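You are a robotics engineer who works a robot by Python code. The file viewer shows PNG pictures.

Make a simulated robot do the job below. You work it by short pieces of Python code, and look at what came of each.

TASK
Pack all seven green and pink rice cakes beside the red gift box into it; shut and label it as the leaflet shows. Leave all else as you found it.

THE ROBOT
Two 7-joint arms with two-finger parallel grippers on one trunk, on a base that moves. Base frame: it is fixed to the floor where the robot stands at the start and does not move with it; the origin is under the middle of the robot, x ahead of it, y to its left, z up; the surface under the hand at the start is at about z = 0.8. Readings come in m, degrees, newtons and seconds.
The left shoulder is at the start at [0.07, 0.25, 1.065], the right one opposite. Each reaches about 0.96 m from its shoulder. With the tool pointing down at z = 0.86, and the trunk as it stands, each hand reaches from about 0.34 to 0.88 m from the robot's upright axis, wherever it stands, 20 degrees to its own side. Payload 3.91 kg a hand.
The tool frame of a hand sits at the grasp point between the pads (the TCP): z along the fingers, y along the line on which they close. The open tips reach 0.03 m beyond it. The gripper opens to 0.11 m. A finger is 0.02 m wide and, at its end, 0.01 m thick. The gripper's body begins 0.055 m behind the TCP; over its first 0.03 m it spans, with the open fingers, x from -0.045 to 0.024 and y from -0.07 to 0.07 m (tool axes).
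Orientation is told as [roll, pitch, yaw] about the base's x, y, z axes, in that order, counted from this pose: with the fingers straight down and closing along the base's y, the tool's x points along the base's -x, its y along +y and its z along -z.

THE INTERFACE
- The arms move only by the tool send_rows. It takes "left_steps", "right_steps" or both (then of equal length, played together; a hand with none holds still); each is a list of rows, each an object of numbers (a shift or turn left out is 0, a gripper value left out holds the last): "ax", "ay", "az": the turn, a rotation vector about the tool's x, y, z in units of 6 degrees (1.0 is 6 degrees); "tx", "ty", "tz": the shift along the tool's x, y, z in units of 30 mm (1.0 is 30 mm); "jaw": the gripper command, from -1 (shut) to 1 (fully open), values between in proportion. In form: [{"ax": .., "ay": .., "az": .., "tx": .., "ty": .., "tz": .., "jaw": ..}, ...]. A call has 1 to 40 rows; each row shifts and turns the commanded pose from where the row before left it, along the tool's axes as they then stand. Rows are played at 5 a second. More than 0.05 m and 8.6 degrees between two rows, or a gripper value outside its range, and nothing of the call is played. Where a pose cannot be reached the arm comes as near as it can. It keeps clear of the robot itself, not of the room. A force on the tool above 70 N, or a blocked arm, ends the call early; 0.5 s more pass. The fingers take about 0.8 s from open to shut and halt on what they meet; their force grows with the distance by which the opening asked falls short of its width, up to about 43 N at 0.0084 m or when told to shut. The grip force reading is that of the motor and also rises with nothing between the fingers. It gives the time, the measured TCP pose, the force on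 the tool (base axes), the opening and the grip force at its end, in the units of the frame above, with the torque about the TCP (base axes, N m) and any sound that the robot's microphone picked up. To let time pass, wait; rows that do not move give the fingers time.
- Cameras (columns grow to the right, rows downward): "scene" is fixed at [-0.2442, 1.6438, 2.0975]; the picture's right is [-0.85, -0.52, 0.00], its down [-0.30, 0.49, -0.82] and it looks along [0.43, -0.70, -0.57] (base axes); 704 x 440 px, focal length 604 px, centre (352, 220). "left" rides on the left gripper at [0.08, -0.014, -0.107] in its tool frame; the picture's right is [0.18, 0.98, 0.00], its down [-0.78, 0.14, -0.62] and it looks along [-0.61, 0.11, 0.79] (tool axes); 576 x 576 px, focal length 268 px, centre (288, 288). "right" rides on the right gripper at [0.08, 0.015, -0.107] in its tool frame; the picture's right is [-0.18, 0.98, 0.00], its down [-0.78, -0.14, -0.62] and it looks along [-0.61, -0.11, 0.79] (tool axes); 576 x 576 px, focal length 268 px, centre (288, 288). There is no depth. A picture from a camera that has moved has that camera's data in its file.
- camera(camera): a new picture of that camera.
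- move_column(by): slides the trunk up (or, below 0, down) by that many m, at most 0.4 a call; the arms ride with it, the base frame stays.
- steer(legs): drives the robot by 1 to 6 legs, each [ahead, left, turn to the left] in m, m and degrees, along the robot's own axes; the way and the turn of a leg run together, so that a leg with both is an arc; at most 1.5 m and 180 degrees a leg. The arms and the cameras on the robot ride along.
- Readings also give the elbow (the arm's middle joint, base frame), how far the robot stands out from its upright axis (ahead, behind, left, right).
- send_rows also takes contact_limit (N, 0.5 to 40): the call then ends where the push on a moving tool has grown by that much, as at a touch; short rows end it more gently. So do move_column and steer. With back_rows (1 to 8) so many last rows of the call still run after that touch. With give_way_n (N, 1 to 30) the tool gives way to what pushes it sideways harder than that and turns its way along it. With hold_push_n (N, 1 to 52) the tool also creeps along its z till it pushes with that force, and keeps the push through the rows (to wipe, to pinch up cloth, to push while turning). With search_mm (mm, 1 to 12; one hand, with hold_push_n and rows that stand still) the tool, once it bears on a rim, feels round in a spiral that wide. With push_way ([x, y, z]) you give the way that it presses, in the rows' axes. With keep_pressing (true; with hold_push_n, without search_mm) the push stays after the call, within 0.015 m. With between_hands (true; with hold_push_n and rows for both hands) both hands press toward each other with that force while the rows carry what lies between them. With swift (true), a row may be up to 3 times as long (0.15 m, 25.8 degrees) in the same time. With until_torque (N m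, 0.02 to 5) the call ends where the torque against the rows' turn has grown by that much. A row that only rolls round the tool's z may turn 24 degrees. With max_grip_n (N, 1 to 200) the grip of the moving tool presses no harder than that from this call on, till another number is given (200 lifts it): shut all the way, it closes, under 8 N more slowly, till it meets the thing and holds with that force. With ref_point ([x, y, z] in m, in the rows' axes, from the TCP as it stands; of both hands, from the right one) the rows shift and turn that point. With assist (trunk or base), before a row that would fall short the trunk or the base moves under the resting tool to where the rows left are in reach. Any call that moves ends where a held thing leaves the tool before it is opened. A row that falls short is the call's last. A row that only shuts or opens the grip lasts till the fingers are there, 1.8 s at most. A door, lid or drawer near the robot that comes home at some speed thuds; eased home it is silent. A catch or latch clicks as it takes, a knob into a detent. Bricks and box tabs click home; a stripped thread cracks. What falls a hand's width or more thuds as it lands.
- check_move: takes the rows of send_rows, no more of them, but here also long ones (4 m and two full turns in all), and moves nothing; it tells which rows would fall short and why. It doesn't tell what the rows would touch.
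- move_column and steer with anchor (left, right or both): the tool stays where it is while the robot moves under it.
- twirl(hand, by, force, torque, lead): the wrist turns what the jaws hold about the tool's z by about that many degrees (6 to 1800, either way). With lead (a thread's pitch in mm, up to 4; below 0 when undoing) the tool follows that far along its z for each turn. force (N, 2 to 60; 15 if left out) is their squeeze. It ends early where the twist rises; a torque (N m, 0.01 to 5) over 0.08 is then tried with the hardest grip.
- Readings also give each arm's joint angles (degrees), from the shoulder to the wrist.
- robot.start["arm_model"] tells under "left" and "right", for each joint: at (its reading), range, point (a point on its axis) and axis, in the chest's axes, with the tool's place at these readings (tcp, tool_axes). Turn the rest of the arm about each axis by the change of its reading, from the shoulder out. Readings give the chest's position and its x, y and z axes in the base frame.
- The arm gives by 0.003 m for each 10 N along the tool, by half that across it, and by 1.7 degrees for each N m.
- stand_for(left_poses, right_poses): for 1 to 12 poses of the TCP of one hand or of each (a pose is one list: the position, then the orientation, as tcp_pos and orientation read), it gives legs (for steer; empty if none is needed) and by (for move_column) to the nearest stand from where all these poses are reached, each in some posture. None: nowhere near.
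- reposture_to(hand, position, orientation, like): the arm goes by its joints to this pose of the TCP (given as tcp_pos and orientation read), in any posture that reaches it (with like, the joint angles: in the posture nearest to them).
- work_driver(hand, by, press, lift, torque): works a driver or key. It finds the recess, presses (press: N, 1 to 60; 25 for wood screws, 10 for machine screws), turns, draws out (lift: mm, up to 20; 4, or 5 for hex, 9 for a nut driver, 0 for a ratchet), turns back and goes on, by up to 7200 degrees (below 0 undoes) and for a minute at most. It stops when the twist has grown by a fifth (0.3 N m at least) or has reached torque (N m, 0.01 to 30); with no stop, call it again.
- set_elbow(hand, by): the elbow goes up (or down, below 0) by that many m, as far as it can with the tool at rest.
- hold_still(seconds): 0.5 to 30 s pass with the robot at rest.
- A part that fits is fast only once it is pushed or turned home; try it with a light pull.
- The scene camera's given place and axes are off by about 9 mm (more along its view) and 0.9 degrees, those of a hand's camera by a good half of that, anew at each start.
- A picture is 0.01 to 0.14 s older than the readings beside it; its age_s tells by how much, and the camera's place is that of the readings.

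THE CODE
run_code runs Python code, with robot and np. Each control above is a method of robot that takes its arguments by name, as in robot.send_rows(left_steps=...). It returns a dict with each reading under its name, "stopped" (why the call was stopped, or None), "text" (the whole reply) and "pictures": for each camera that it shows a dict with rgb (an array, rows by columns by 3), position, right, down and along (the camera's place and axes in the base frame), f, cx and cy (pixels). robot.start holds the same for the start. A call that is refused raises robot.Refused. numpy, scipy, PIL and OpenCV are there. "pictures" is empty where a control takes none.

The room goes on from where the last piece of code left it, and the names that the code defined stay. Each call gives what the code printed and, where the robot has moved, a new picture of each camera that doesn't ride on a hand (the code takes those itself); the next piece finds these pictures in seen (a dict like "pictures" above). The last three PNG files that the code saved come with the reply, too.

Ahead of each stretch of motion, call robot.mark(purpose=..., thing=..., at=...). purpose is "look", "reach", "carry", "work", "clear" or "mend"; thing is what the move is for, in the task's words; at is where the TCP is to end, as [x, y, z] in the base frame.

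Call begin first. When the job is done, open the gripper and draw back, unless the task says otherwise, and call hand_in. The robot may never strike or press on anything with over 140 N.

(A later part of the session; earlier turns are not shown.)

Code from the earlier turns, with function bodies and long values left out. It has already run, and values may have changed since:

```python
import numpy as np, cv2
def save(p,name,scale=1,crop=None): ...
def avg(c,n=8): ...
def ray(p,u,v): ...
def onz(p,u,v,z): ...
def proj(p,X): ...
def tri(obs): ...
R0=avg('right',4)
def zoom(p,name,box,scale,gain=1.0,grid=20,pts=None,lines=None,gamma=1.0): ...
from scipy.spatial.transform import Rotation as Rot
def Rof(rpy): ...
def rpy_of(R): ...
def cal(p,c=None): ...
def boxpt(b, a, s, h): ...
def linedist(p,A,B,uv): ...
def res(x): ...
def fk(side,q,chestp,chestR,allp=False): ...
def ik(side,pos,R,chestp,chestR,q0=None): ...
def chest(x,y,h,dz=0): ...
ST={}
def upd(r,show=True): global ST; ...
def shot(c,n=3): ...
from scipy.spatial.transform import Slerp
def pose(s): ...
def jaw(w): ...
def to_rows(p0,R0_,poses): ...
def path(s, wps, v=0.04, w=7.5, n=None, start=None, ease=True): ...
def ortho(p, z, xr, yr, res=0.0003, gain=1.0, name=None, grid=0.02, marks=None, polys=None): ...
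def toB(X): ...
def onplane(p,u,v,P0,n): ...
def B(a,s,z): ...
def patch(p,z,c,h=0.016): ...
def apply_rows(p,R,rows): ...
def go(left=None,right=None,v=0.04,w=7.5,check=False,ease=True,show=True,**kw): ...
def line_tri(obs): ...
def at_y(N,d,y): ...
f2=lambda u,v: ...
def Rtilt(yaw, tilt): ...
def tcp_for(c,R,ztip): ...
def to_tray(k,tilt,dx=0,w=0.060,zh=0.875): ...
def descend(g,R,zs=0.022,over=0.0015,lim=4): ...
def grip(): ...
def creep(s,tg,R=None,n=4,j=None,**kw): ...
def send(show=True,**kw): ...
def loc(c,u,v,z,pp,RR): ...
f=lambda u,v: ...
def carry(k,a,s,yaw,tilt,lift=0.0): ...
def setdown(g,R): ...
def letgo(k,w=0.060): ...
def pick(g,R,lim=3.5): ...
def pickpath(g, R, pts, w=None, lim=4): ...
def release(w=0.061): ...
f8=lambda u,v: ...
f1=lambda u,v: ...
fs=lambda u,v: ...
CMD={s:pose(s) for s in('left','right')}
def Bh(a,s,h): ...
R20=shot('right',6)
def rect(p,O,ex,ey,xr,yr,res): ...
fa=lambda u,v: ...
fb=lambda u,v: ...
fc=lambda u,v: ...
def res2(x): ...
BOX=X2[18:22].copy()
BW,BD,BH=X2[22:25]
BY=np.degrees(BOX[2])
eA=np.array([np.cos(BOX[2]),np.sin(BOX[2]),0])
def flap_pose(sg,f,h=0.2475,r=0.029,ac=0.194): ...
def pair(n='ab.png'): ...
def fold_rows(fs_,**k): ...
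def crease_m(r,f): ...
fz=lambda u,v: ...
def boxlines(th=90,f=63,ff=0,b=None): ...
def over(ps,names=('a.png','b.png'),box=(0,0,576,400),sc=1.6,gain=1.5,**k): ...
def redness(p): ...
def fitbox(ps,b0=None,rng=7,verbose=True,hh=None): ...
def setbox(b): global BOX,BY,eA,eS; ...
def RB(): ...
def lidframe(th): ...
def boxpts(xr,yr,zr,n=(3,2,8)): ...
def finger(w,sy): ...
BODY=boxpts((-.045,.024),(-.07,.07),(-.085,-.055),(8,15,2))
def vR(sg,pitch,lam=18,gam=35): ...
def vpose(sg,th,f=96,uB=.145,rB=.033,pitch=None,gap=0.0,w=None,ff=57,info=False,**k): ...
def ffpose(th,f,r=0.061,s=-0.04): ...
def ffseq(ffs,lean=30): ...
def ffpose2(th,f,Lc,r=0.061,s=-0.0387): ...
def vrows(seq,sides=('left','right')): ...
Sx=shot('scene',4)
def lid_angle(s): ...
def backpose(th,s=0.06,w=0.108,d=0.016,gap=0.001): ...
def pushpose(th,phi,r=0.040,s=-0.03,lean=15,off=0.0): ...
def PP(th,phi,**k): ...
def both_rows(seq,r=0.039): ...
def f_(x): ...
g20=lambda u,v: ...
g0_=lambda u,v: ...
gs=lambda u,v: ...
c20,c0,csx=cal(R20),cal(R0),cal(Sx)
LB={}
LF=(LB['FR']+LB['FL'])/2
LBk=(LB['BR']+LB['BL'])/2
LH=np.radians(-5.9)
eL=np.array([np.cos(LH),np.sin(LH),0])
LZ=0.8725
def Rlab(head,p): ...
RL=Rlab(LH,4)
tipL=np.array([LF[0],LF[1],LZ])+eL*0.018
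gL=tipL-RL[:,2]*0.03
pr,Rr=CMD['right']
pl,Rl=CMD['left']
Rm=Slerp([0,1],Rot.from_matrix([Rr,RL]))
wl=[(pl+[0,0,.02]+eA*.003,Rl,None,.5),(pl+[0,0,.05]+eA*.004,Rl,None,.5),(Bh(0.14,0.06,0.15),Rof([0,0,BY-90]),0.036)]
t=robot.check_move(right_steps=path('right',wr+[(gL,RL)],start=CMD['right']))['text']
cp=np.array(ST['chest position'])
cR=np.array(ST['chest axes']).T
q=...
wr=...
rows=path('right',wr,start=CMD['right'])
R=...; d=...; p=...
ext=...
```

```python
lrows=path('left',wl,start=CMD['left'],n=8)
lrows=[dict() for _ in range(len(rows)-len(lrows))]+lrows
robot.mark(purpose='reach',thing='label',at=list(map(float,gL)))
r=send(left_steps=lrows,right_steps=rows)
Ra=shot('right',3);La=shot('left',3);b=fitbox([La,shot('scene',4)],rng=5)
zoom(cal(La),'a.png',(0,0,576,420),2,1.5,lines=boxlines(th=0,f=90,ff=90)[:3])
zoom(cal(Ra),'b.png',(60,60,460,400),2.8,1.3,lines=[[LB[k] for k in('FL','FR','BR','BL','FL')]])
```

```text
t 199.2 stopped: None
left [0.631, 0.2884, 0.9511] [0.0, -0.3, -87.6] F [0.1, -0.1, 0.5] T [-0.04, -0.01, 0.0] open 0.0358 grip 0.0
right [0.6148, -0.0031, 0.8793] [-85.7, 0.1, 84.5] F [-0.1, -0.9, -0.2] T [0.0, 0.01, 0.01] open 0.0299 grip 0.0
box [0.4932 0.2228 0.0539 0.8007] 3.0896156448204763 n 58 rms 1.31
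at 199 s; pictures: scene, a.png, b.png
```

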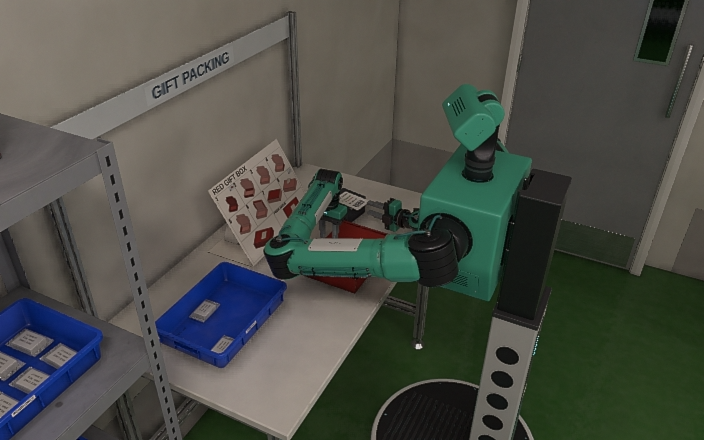

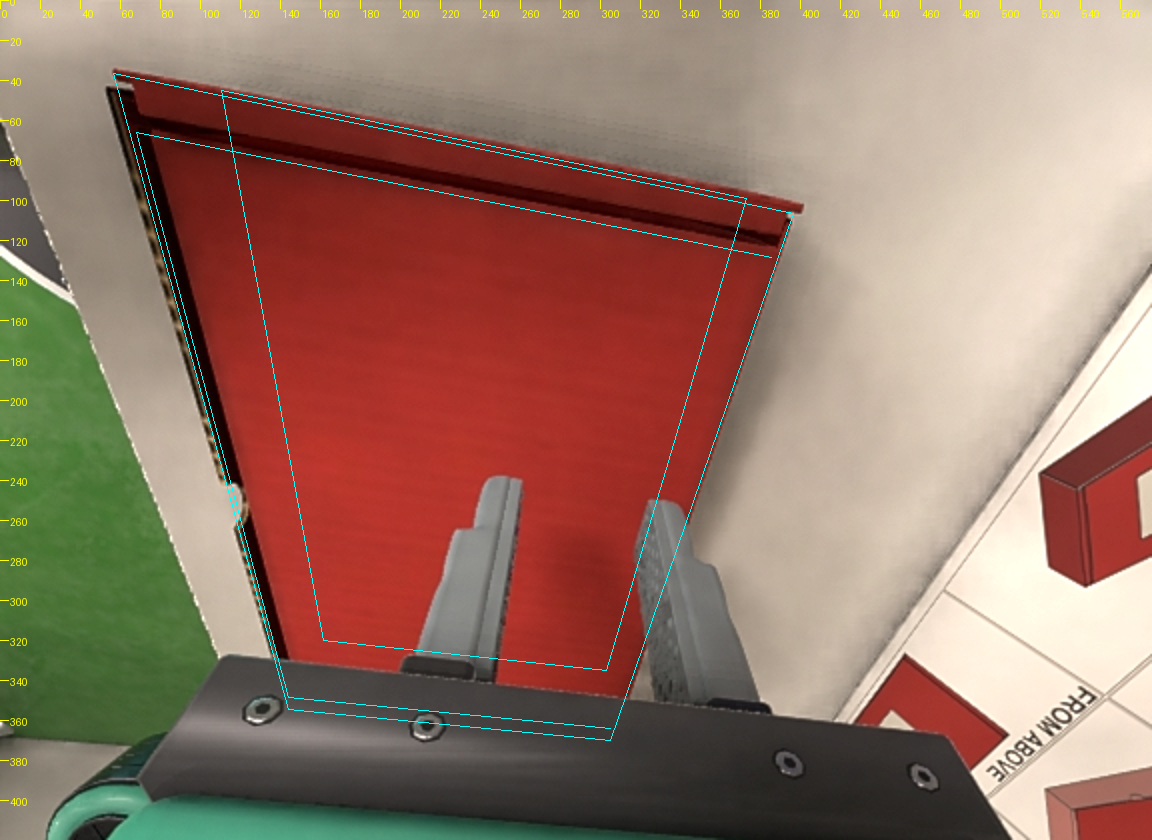

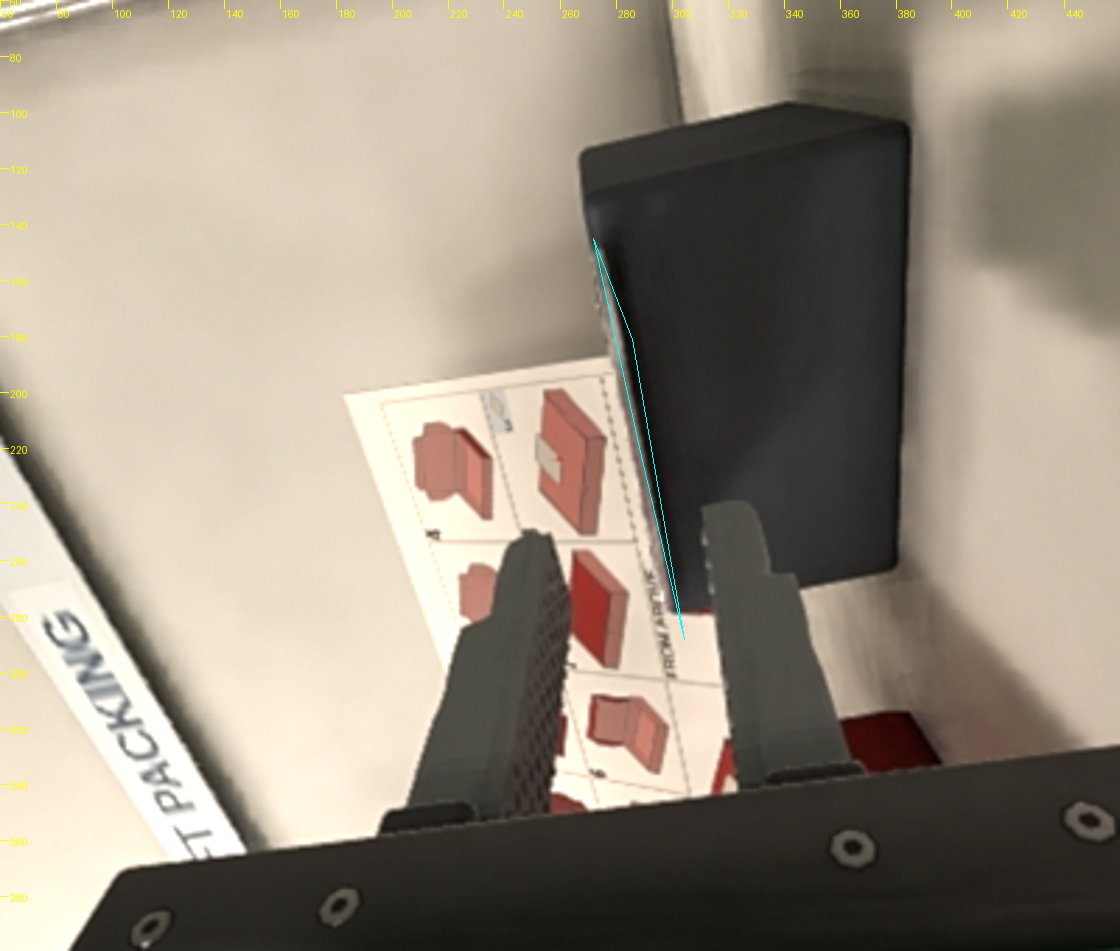

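```python
c=cal(Ra);print(c['position'])
zoom(Ra,'b.png',(255,120,325,300),6,1.6,10)
for z in(0.871,0.873,0.875): print(z,[proj(c,np.r_[LB[k][:2],z]).round(1) for k in('FR','FL','BR','BL')])
```

```text
[ 0.5013 -0.0776  0.8721]
0.871 [array([284.1, 181.7]), array([304.6, 288.4]), array([276. , 144.3]), array([291.2, 222.6])]
0.873 [array([280.7, 182.4]), array([302. , 288.9]), array([273.9, 144.8]), array([289.4, 223. ])]
0.875 [array([277.3, 183.2]), array([299.3, 289.4]), array([271.7, 145.3]), array([287.6, 223.4])]
at 199 s; pictures: b.png
```

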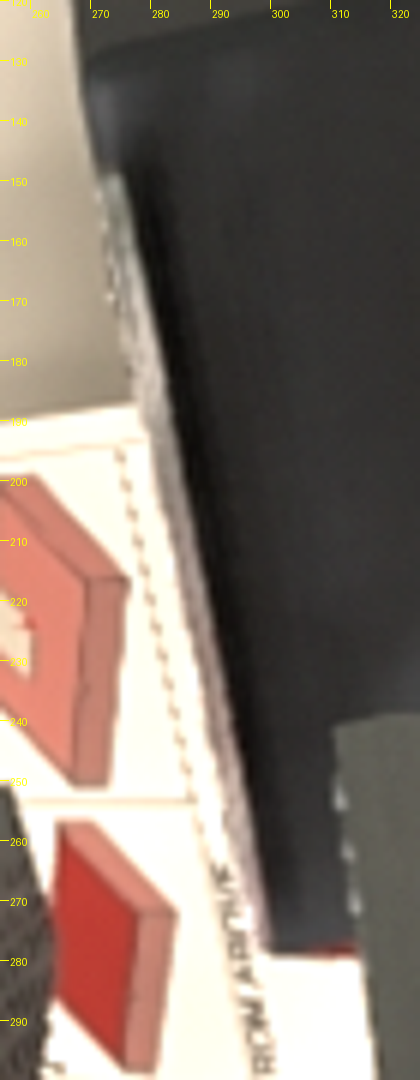

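```python
LZ=0.875;RL=Rlab(LH,3);tipL=np.array([LF[0],LF[1],LZ-0.0005])+eL*0.017;gL=tipL-RL[:,2]*0.03
r=go(right=[(gL-RL[:,2]*.012,RL,0.014),(gL,RL,None,.5)],v=0.02,contact_limit=3)
Rb_=shot('right',2);zoom(Rb_,'a.png',(200,120,400,350),4,1.5)
tip=pose('right')[0]+pose('right')[1][:,2]*.03;print(tip)
if not r['stopped']:
    r=send(right_steps=[dict(jaw=-1)])
Ra=shot('right',2);zoom(Ra,'b.png',(200,120,400,350),4,1.5);pair()
Sx=shot('scene',4);zoom(Sx,'s.png',(318,180,418,238),10,1.6,10,gamma=.9)
```

```text
t 201.3 stopped: None
left [0.631, 0.2886, 0.9509] [0.0, -0.3, -87.6] F [0.6, -0.2, 0.1] T [-0.03, 0.0, 0.0] open 0.0358 grip 0.1
right [0.6542, -0.0068, 0.8758] [-86.6, -0.3, 84.5] F [1.4, -0.2, -0.5] T [0.01, 0.0, -0.01] open 0.014 grip 0.1
[ 0.684  -0.0097  0.874 ]
t 201.8 stopped: None
left [0.6308, 0.2888, 0.951] [0.0, -0.3, -87.6] F [-0.3, -0.1, -0.1] T [0.01, 0.0, 0.01] open 0.0358 grip 0.0
right [0.6539, -0.0071, 0.8779] [-87.0, -0.2, 84.5] F [-0.7, -0.9, 3.9] T [-0.1, -0.18, 0.04] open 0.0 grip 42.9
at 202 s; pictures: scene, b.png, ab.png, s.png
```

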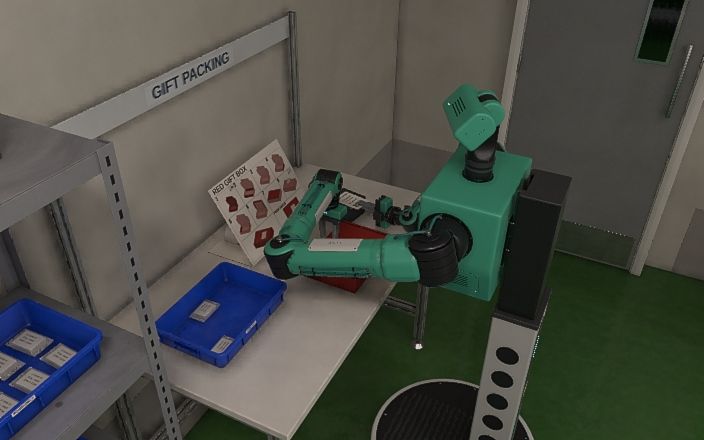

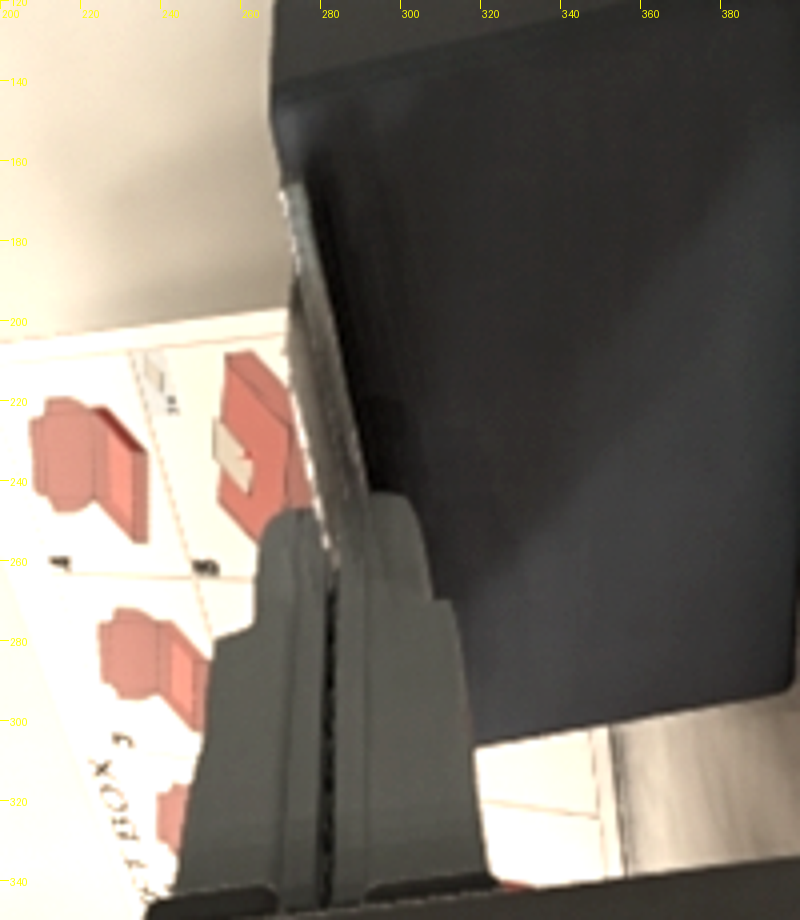

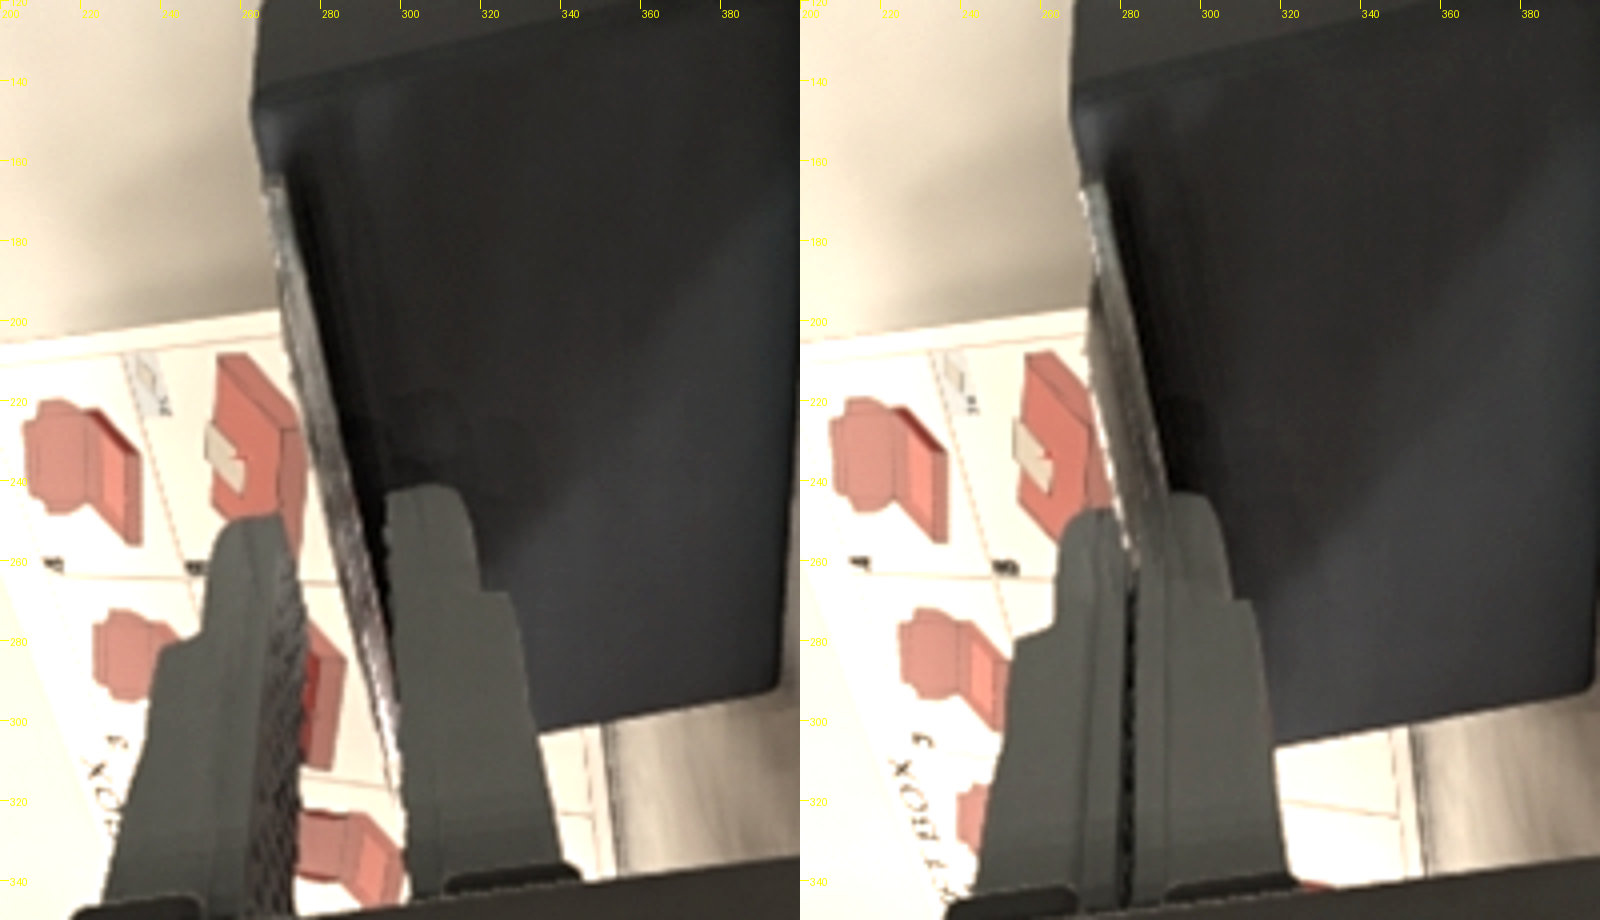

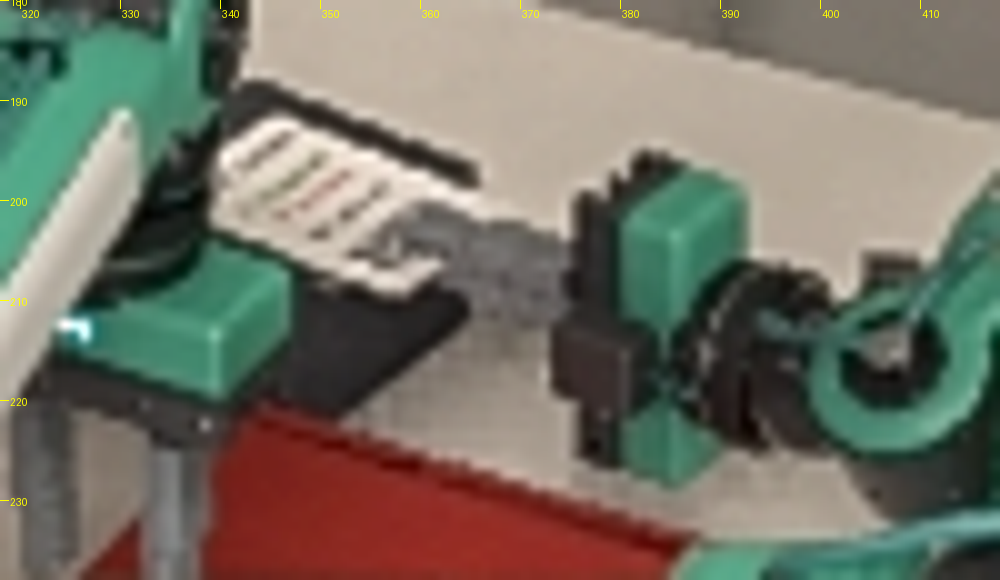

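```python
robot.mark(purpose='carry',thing='label',at=list(map(float,Bh(0.025,-0.0195,0.075))))
pr,Rr=CMD['right']
ps=[(pr+[0,0,dz]+eL*dx,Rr,None) for dx,dz in[(0,.003),(0,.007),(0.0005,.012),(0.001,.017),(0.002,.022),(0.003,.027),(0.004,.032)]]
r=send(right_steps=to_rows(pr,Rr,ps),contact_limit=12)
Ra=shot('right',2);zoom(Ra,'b.png',(160,80,440,350),3.5,1.5)
Sx=shot('scene',4);zoom(Sx,'s.png',(318,170,418,238),10,1.6,10,gamma=.9)
```

```text
t 203.6 stopped: None
left [0.6309, 0.2886, 0.951] [0.0, -0.3, -87.6] F [0.6, 0.3, -0.7] T [-0.04, 0.0, 0.01] open 0.0358 grip 0.1
right [0.658, -0.0067, 0.9071] [-86.6, -0.4, 84.4] F [0.4, 0.2, 0.5] T [0.02, -0.02, 0.0] open 0.0 grip 42.5
at 204 s; pictures: scene, b.png, s.png
```

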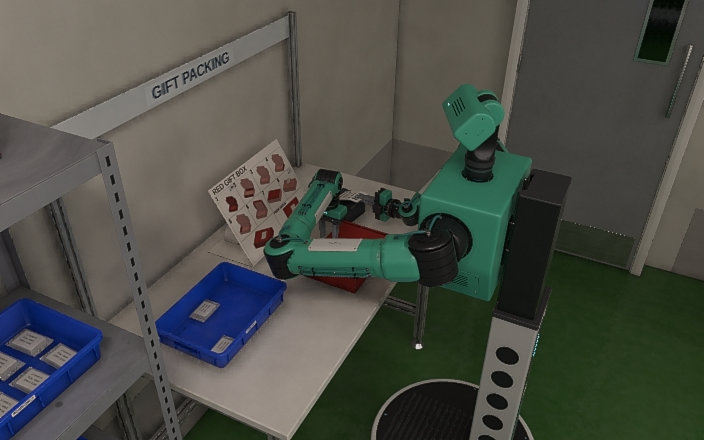

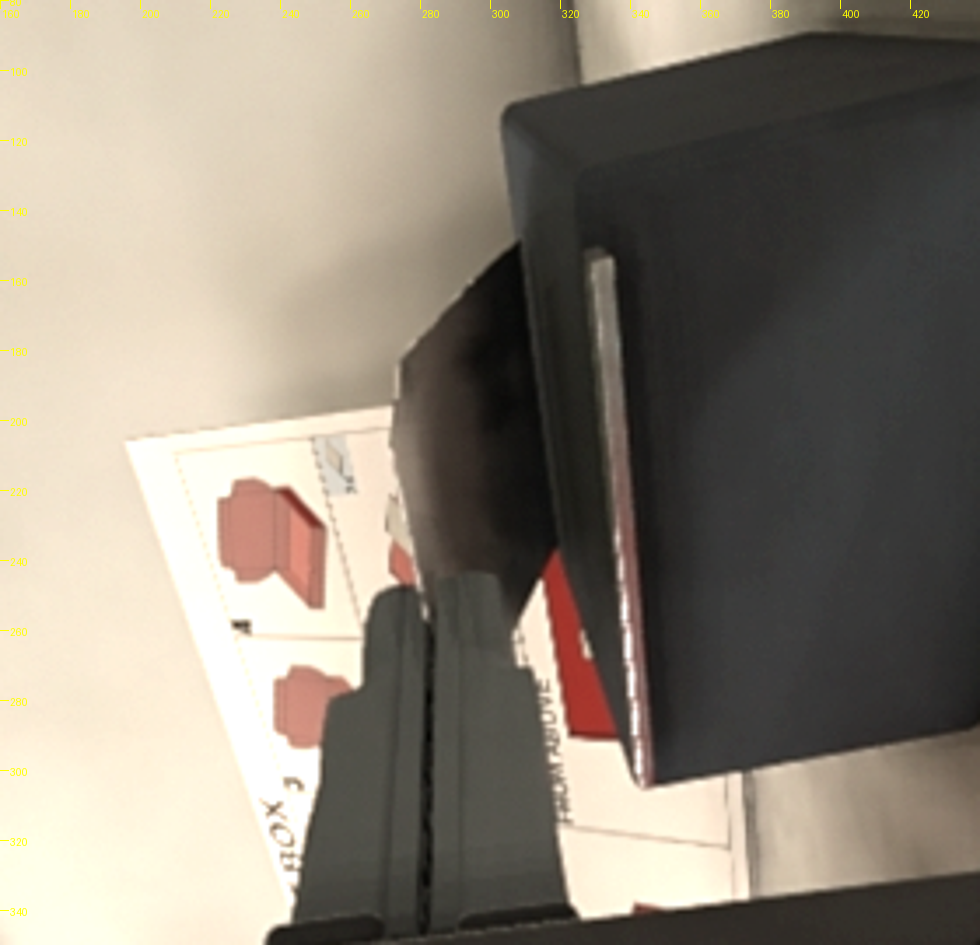

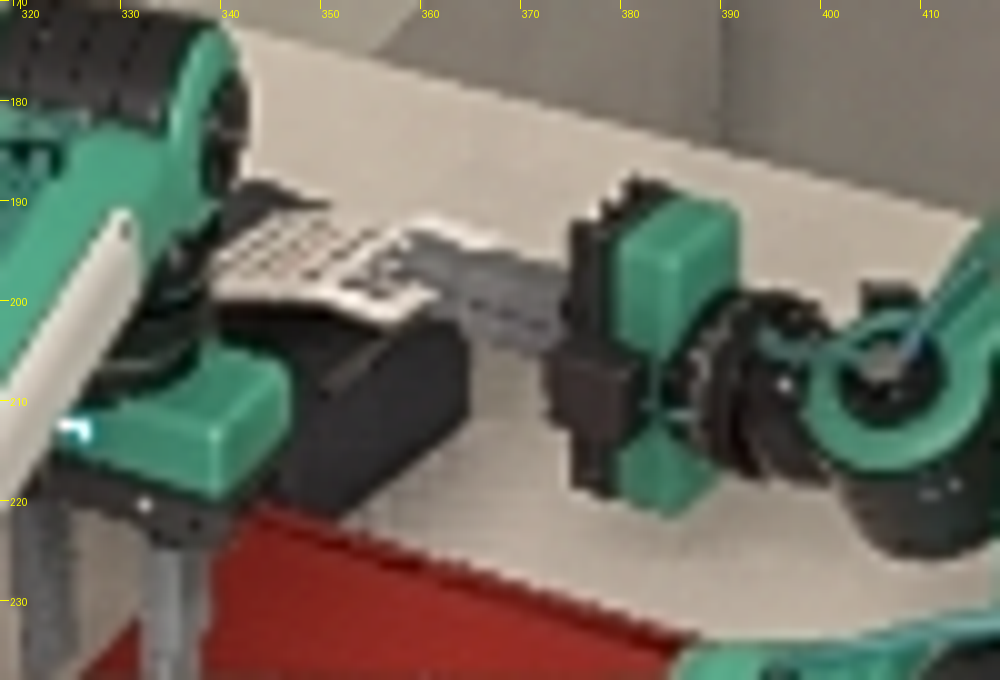

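```python
pr,Rr=CMD['right']
ps=[(pr+[0,0,dz]+eL*dx,Rr,None) for dx,dz in[(0.001,.005),(.002,.011),(0.002,.018),(0.001,.025),(-0.002,.032),(-0.006,.038),(-0.010,.042)]]
r=send(right_steps=to_rows(pr,Rr,ps),contact_limit=12)
Ra=shot('right',2);zoom(Ra,'b.png',(160,80,440,350),3.5,1.5)
Sx=shot('scene',4);zoom(Sx,'s.png',(318,165,418,238),10,1.6,10,gamma=.9)
```

```text
t 205.9 stopped: None
left [0.631, 0.2886, 0.9509] [0.0, -0.3, -87.6] F [0.0, -0.7, -0.4] T [0.01, -0.01, 0.02] open 0.0358 grip 0.0
right [0.6477, -0.0053, 0.9494] [-86.6, -0.4, 84.4] F [0.3, -0.1, 0.1] T [0.01, -0.01, 0.0] open 0.0 grip 42.5
at 206 s; pictures: scene, b.png, s.png
```

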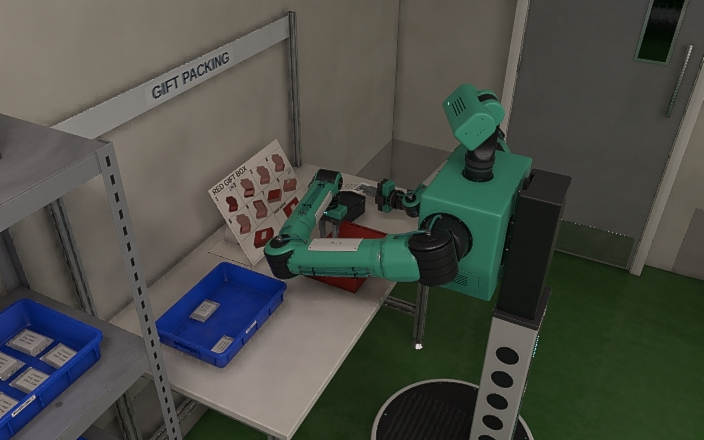

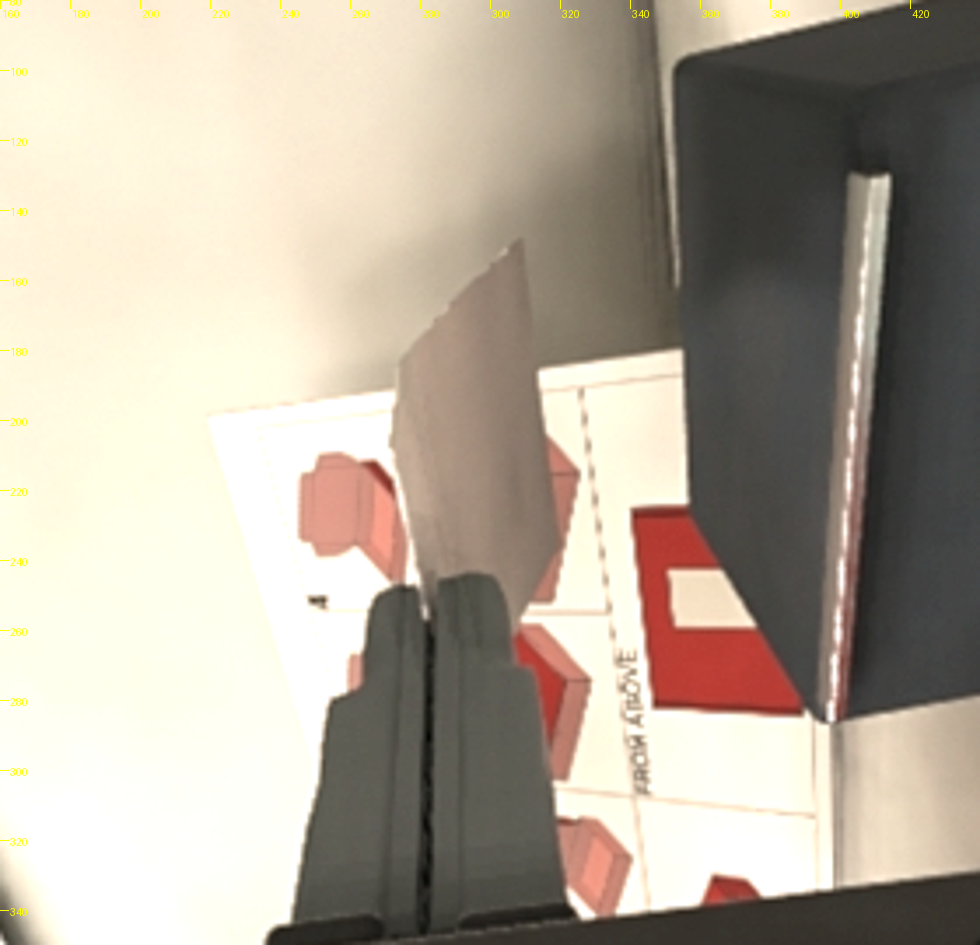

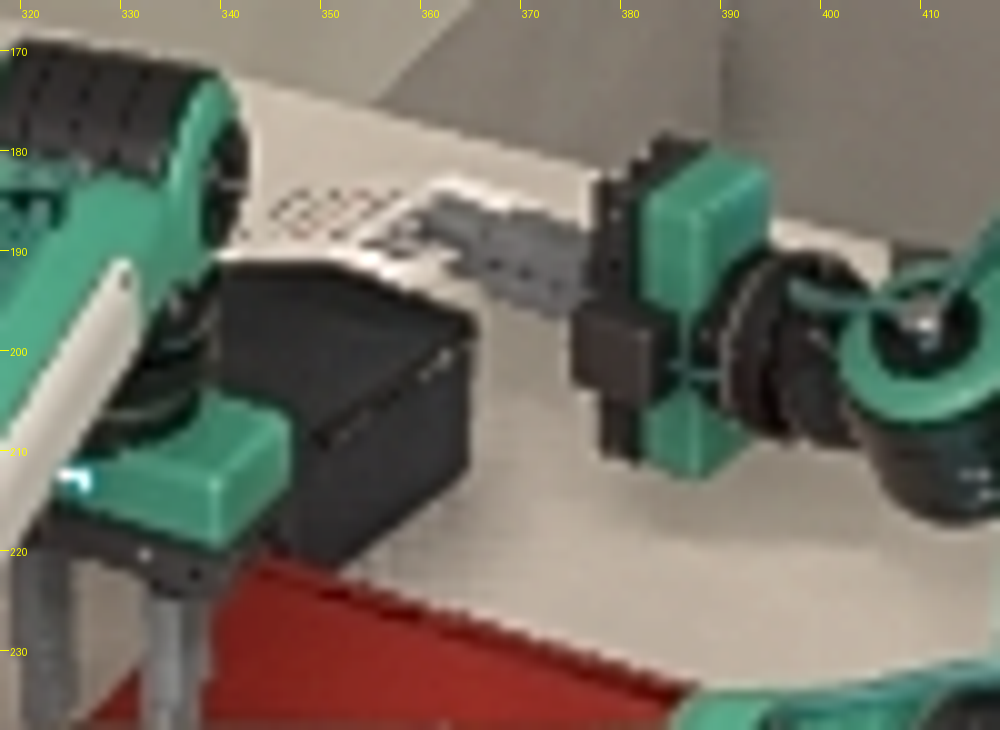

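```python
c=cal(Ra);p,R=pose('right');fz2=lambda u,v:(160+u/3.5,80+v/3.5)
for n,uv,xx in[('front R',(391,440),.038),('kink R',(401,362),.038),('far R',(521,239),.038),('far L',(558,548),-.038)]:
    print(n,R.T@(onplane(c,*fz2(*uv),p+R[:,0]*xx,R[:,0])-p))
setbox(np.array([0.4932,0.2235,np.radians(2.7),0.8007]))
RP=Rlab(BOX[2],8)
def labpose(a,h,s=-0.0195,R=None):
    R=RP if R is None else R;return Bh(a,s,h)-R[:,2]*0.03
hov=labpose(0.069,0.112)
pr,Rr=CMD['right']
wr=[((0.60,0.07,0.947),Rlab(0,5)),((0.545,0.17,0.938),RP),(hov,RP,None,.6)]
wl=[(Bh(0.135,-0.0195,0.19),Rof([0,0,BY]),0.036)]
go(left=wl,right=wr,v=0.03,check=True)
```

```text
front R [ 0.038  -0.0009  0.0244]
kink R [ 0.038  -0.0008  0.0589]
far R [0.038  0.0242 0.1321]
far L [-0.038   0.0234  0.1271]
every row is in reach
at 206 s; pictures: scene
```

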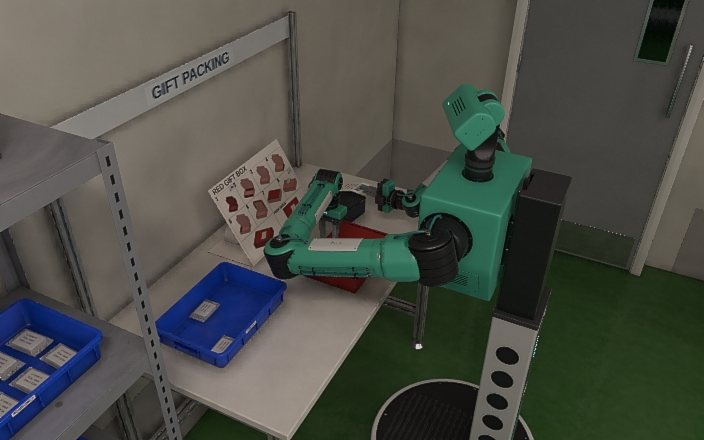

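```python
wl=[(Bh(0.138,0.045,0.195),Rof([0,0,BY-70])),(Bh(0.14,-0.0195,0.185),Rof([0,0,BY]),0.036)]
go(left=wl,right=wr,v=0.03)
La=shot('left',3);Ra=shot('right',3)
tgtL=[Bh(a,s,BH) for a,s in[(.039,-.0195-.038),(.039,-.0195+.038),(.155,-.0195+.038),(.155,-.0195-.038),(.039,-.0195-.038)]]
zoom(cal(La),'a.png',(0,0,576,420),2.2,1.2,lines=boxlines(th=0,f=90,ff=90)[:1]+[tgtL])
zoom(cal(Ra),'b.png',(160,0,576,400),2.5,1.4,lines=boxlines(th=0,f=90,ff=90)[:1]+[tgtL])
```

```text
t 209.2 stopped: None
left [0.6335, 0.2114, 0.9847] [0.0, -0.3, 2.4] F [-0.2, 0.0, 0.0] T [0.02, -0.03, 0.02] open 0.0358 grip 0.1
right [0.5328, 0.2043, 0.9189] [-81.8, -0.3, 92.8] F [0.7, -0.8, 0.4] T [0.01, 0.01, -0.01] open 0.0 grip 42.3
at 209 s; pictures: scene, a.png, b.png
```

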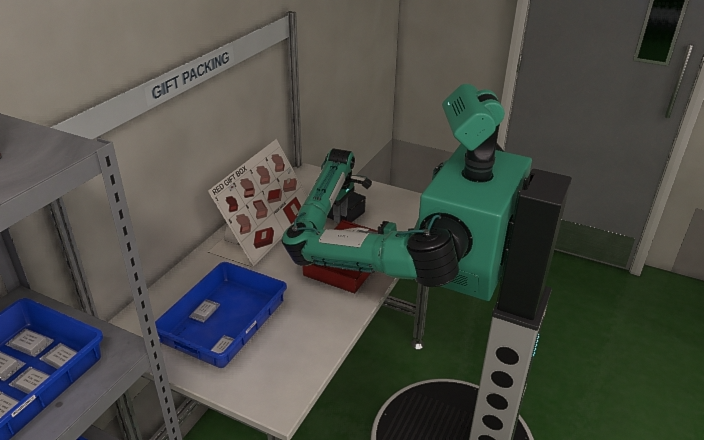

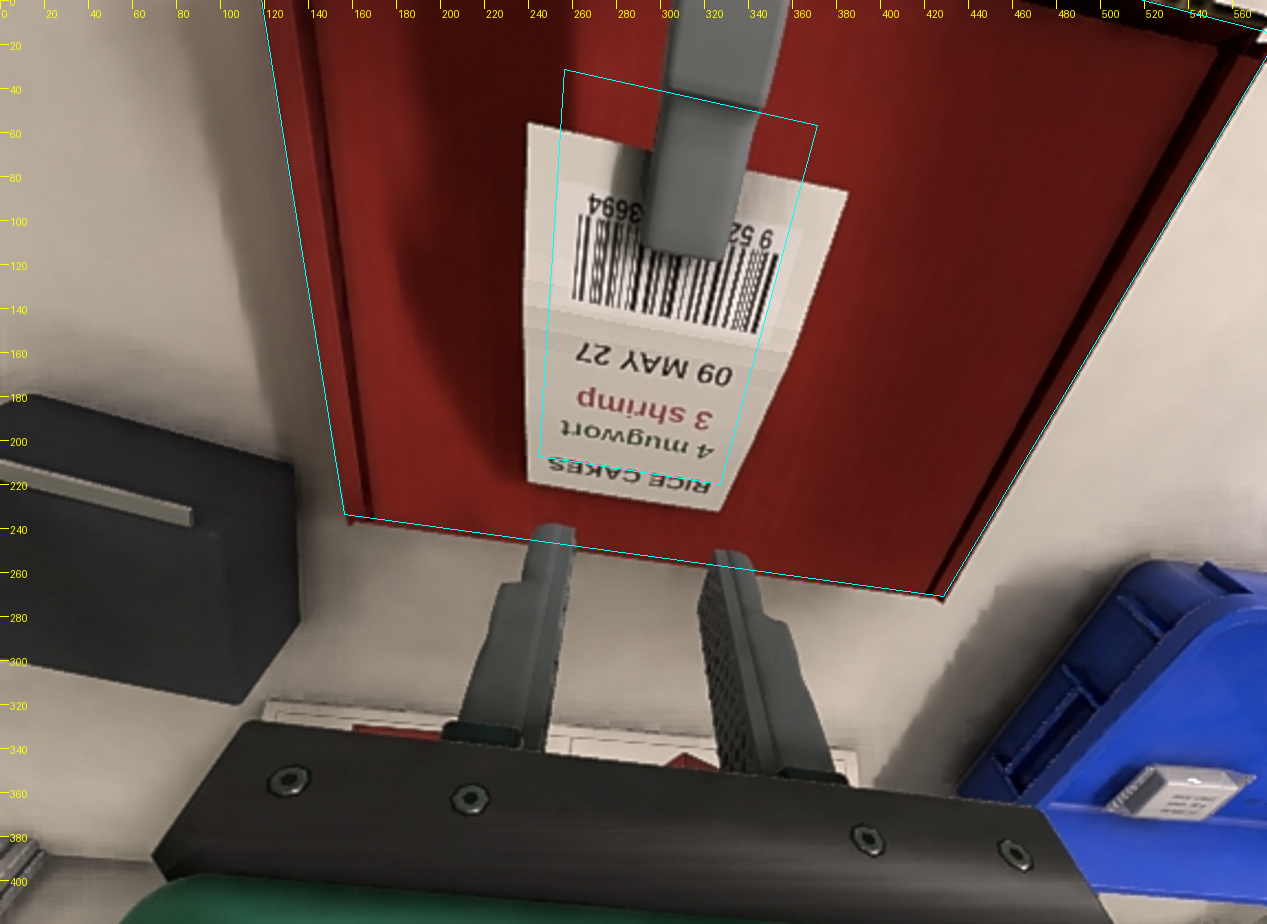

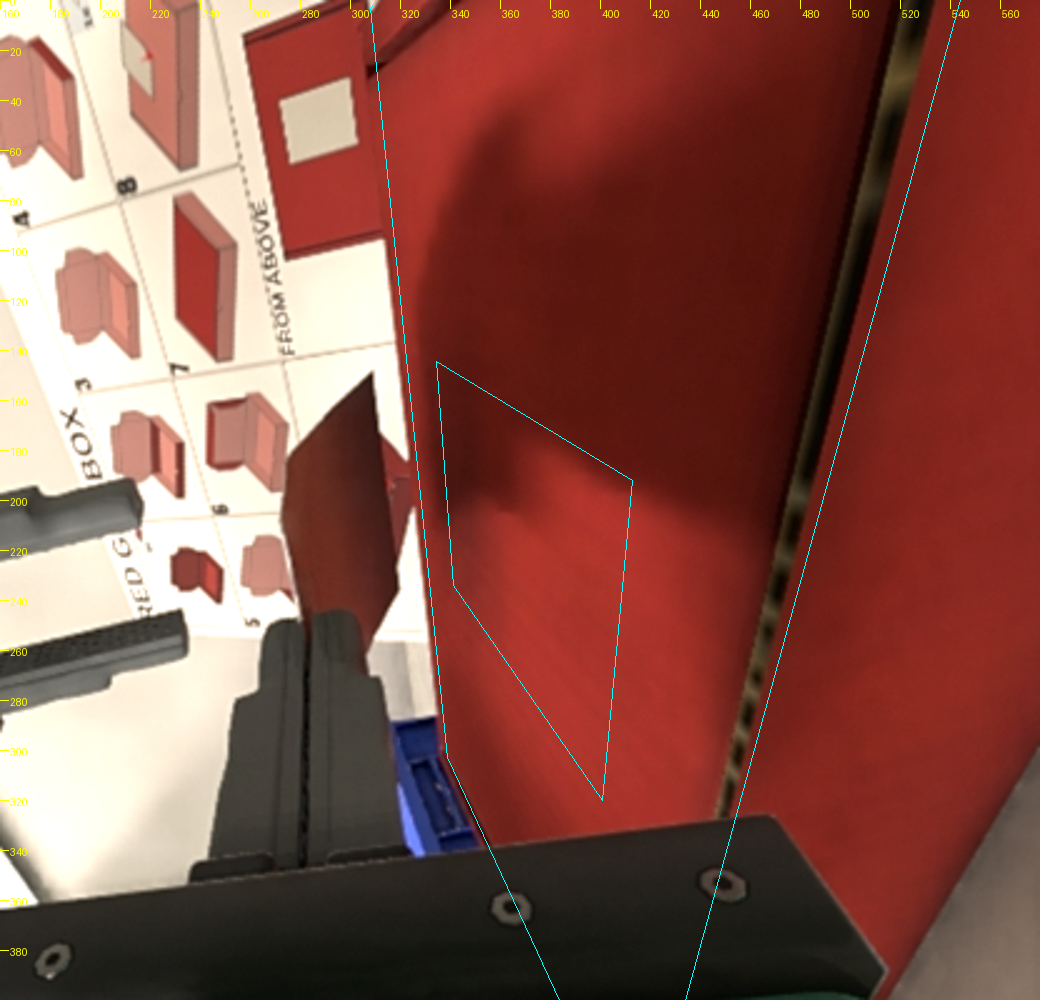

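```python
cl,cr=cal(La),cal(Ra);p,R=pose('right');fr_=lambda u,v:(160+u/2.5,v/2.5)
farR,e1=tri([(cl,528/2.2,482/2.2),(cr,*fr_(373,372))]);farL,e2=tri([(cl,720/2.2,511/2.2),(cr,*fr_(399,588))])
frR=onplane(cl,527/2.2,122/2.2,p,R[:,1]);frL=onplane(cl,848/2.2,191/2.2,p,R[:,1])
kR=onplane(cl,523/2.2,315/2.2,p,R[:,1]);kL=onplane(cl,794/2.2,360/2.2,p,R[:,1])
for n,X in dict(farR=farR,farL=farL,frR=frR,frL=frL,kR=kR,kL=kL).items(): print(n,toB(X),R.T@(X-p))
print(e1,e2)
z=BOX[3]+BH
print('back corners',toB(onz(cl,349/2.2,523/2.2,z)),toB(onz(cl,943/2.2,602/2.2,z)),'right edge',toB(onz(cl,263/2.2,0,z)),'left edge',toB(onz(cl,1266/2.2,62/2.2,z)))
print('lid corner FL',toB(onz(cl,1222/2.2,47/2.2,z)),'lid edges',toB(onz(cl,316/2.2,0,z)),toB(onz(cl,373/2.2,518/2.2,z)),toB(onz(cl,925/2.2,592/2.2,z)))
```

```text
farR [ 0.1573 -0.0589  0.0763] [0.0383 0.0243 0.1233]
farL [0.1577 0.016  0.077 ] [-0.0367  0.024   0.1238]
frR [ 0.053  -0.0595  0.1159] [0.0385 0.     0.0144]
frL [0.0533 0.0159 0.1163] [-0.0369 -0.      0.0149]
kR [ 0.093  -0.0595  0.1102] [0.0386 0.     0.0549]
kL [0.0923 0.0171 0.1107] [-0.038  -0.      0.0542]
[array([ 0.7, -0.1]), array([-0.3, -0.8])] [array([-0.4,  0.1]), array([0.1, 0.4])]
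back corners [ 0.1981 -0.1382  0.0571] [0.1974 0.1408 0.0571] right edge [ 0.0383 -0.1393  0.0571] left edge [0.0054 0.1403 0.0571]
lid corner FL [0.0047 0.1255 0.0571] lid edges [ 0.036  -0.1251  0.0571] [ 0.194  -0.1275  0.0571] [0.1932 0.1293 0.0571]
at 209 s; pictures: none, as the robot has not moved
```

```python
sL=-0.0195+0.0028
def tipa(h):
    k=h-0.0034-0.0574
    return 0.157-np.sqrt(0.073**2-min(k,0.0338)**2)-0.0244
hs=[0.109,0.103,0.098,0.094,0.090,0.085,0.080,0.076,0.073,0.0715]
rrows=to_rows(*CMD['right'],[(labpose(tipa(h),h-0.0008,sL),RP,None) for h in hs])
RLd=Rof([0,0,BY])
lrows=path('left',[(Bh(0.143,-0.0188,0.0574+0.03+0.016),RLd)],start=CMD['left'],n=len(hs))
r=send(left_steps=lrows,right_steps=rrows,contact_limit=5)
La=shot('left',2);Ra=shot('right',2)
tgtL=[Bh(a,s,BH) for a,s in[(.042,-.0188-.038),(.042,-.0188+.038),(.157,-.0188+.038),(.157,-.0188-.038),(.042,-.0188-.038)]]
zoom(cal(La),'a.png',(100,0,500,350),2.6,1.2,lines=[tgtL])
zoom(cal(Ra),'b.png',(200,100,400,360),4,1.4,lines=[tgtL])
print(toB(pose('right')[0]+pose('right')[1][:,2]*.03))
```

```text
t 212.9 stopped: None
left [0.638, 0.212, 0.9038] [0.3, -0.2, 2.3] F [0.1, -0.7, 0.0] T [-0.02, 0.01, 0.0] open 0.0358 grip 0.0
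right [0.5241, 0.2089, 0.8775] [-81.8, -0.3, 92.8] F [0.0, -0.3, -0.2] T [-0.01, 0.03, -0.02] open 0.0 grip 42.4
[ 0.0599 -0.016   0.0725]
at 213 s; pictures: scene, a.png, b.png
```

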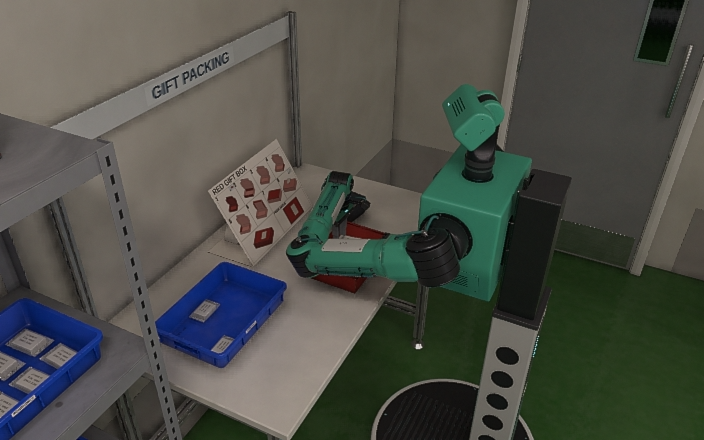

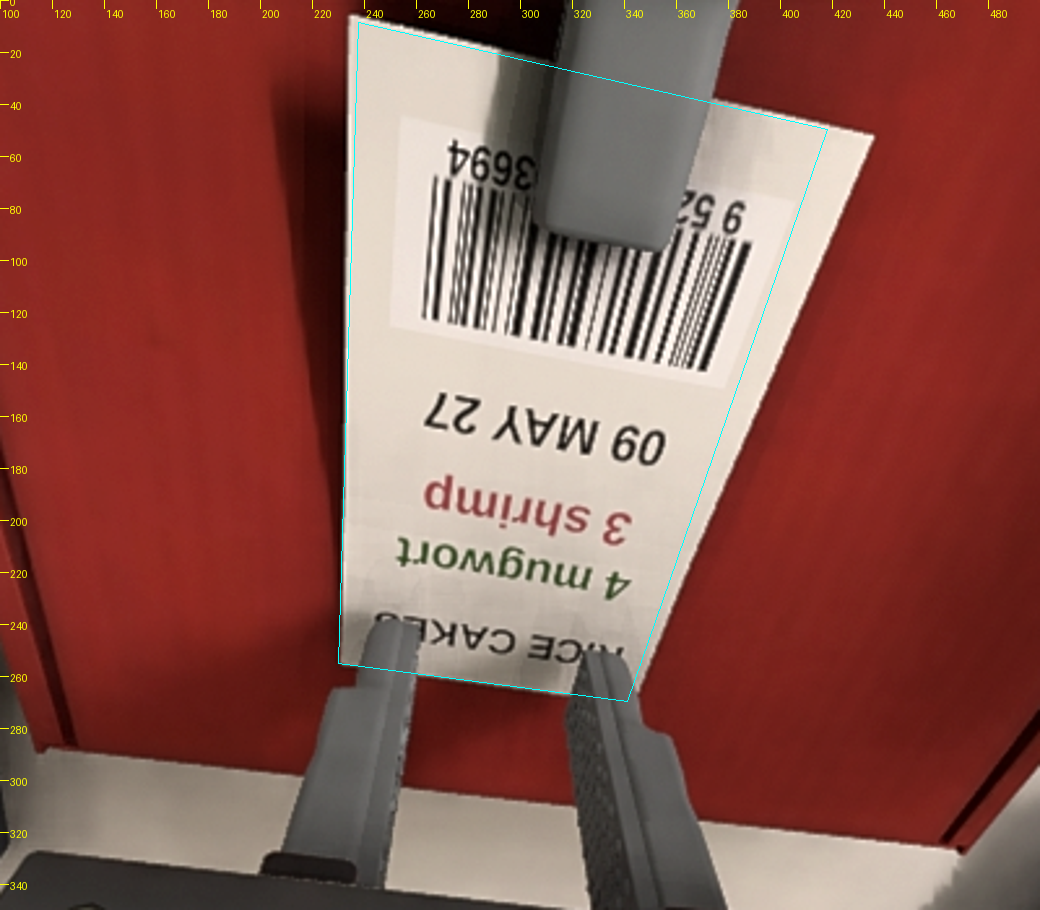

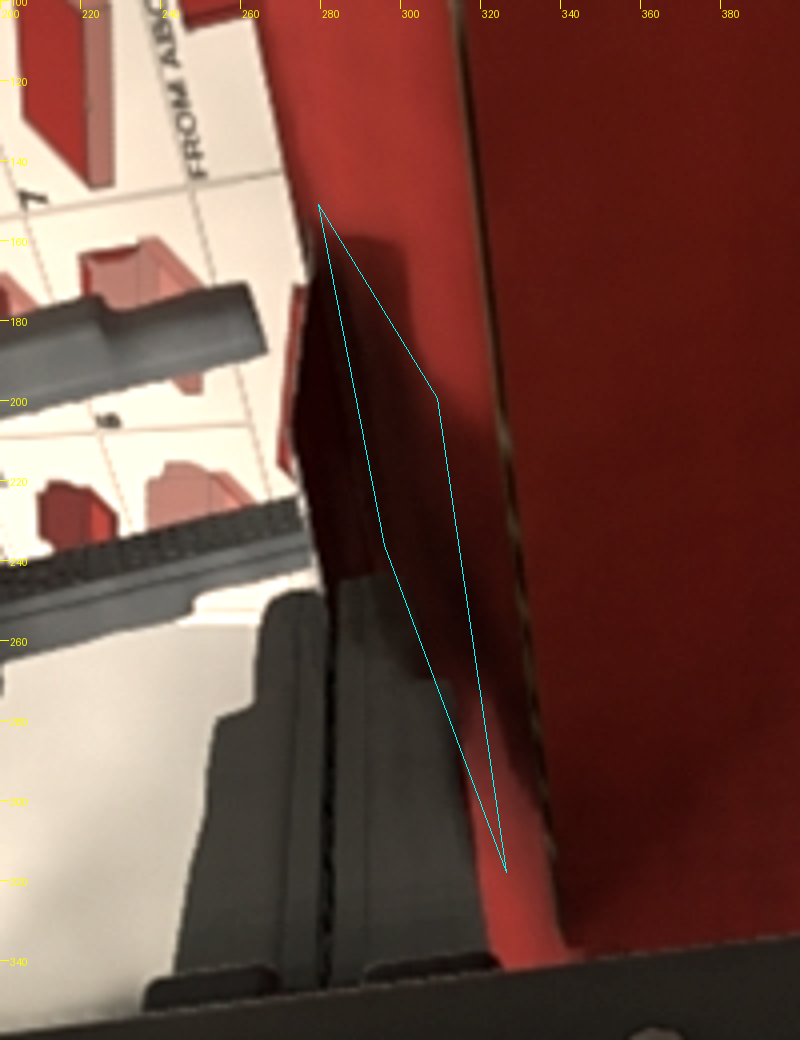

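```python
robot.mark(purpose='work',thing='label',at=list(map(float,Bh(0.144,-0.0188,0.0874))))
r=creep('left',Bh(0.144,-0.0188,0.0574+0.03-0.004),RLd,6,contact_limit=3)
print(toB(pose('left')[0])[2]-0.03)
r=upd(robot.send_rows(left_steps=[dict()]*5,hold_push_n=10,keep_pressing=True));print(r['text'][-300:])
print(toB(pose('left')[0])[2]-0.03)
La=shot('left',2);Ra=shot('right',2)
zoom(cal(La),'a.png',(100,0,500,350),2.6,1.2,lines=[tgtL])
zoom(cal(Ra),'b.png',(200,100,400,360),4,1.8)
```

```text
t 214.6 stopped: stopped in row 6 (left hand): the force on the tool changed by as much as was asked; the commanded pose now lies on the row's line, as far along as the tool got
left [0.6377, 0.2115, 0.8907] [0.2, -0.2, 2.3] F [0.7, -0.5, 0.6] T [-0.01, 0.02, 0.0] open 0.0358 grip 0.0
right [0.5243, 0.2087, 0.8776] [-81.8, -0.3, 92.8] F [0.4, -0.1, 0.0] T [-0.01, 0.02, 0.02] open 0.0 grip 42.3
0.06000000000000008
t 215.8 stopped: None
left [0.6377, 0.2115, 0.8905] [0.0, -0.4, 2.3] F [-0.3, 2.6, 8.7] T [0.15, -0.07, -0.02] open 0.0357 grip 0.0
right [0.5244, 0.2089, 0.8774] [-81.8, -0.2, 92.8] F [1.8, -1.6, 0.1] T [-0.12, 0.02, -0.04] open 0.0 grip 42.7
n about the tool's z of: [250.0, -110.0]
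trunk travel left (down, up): [-0.665, 0.275]
robot x, y, heading: [0.0987, 0.333, 4.1]
stands out: [0.575, 0.29, 0.312, 0.583]
chest position: [0.1026, 0.3286, 1.2287]
chest axes: [[0.9975, 0.0712, -0.0027], [-0.0712, 0.9975, 0.0009], [0.0028, -0.0007, 1.0]]
0.05979999999999999
at 216 s; pictures: scene, a.png, b.png
```

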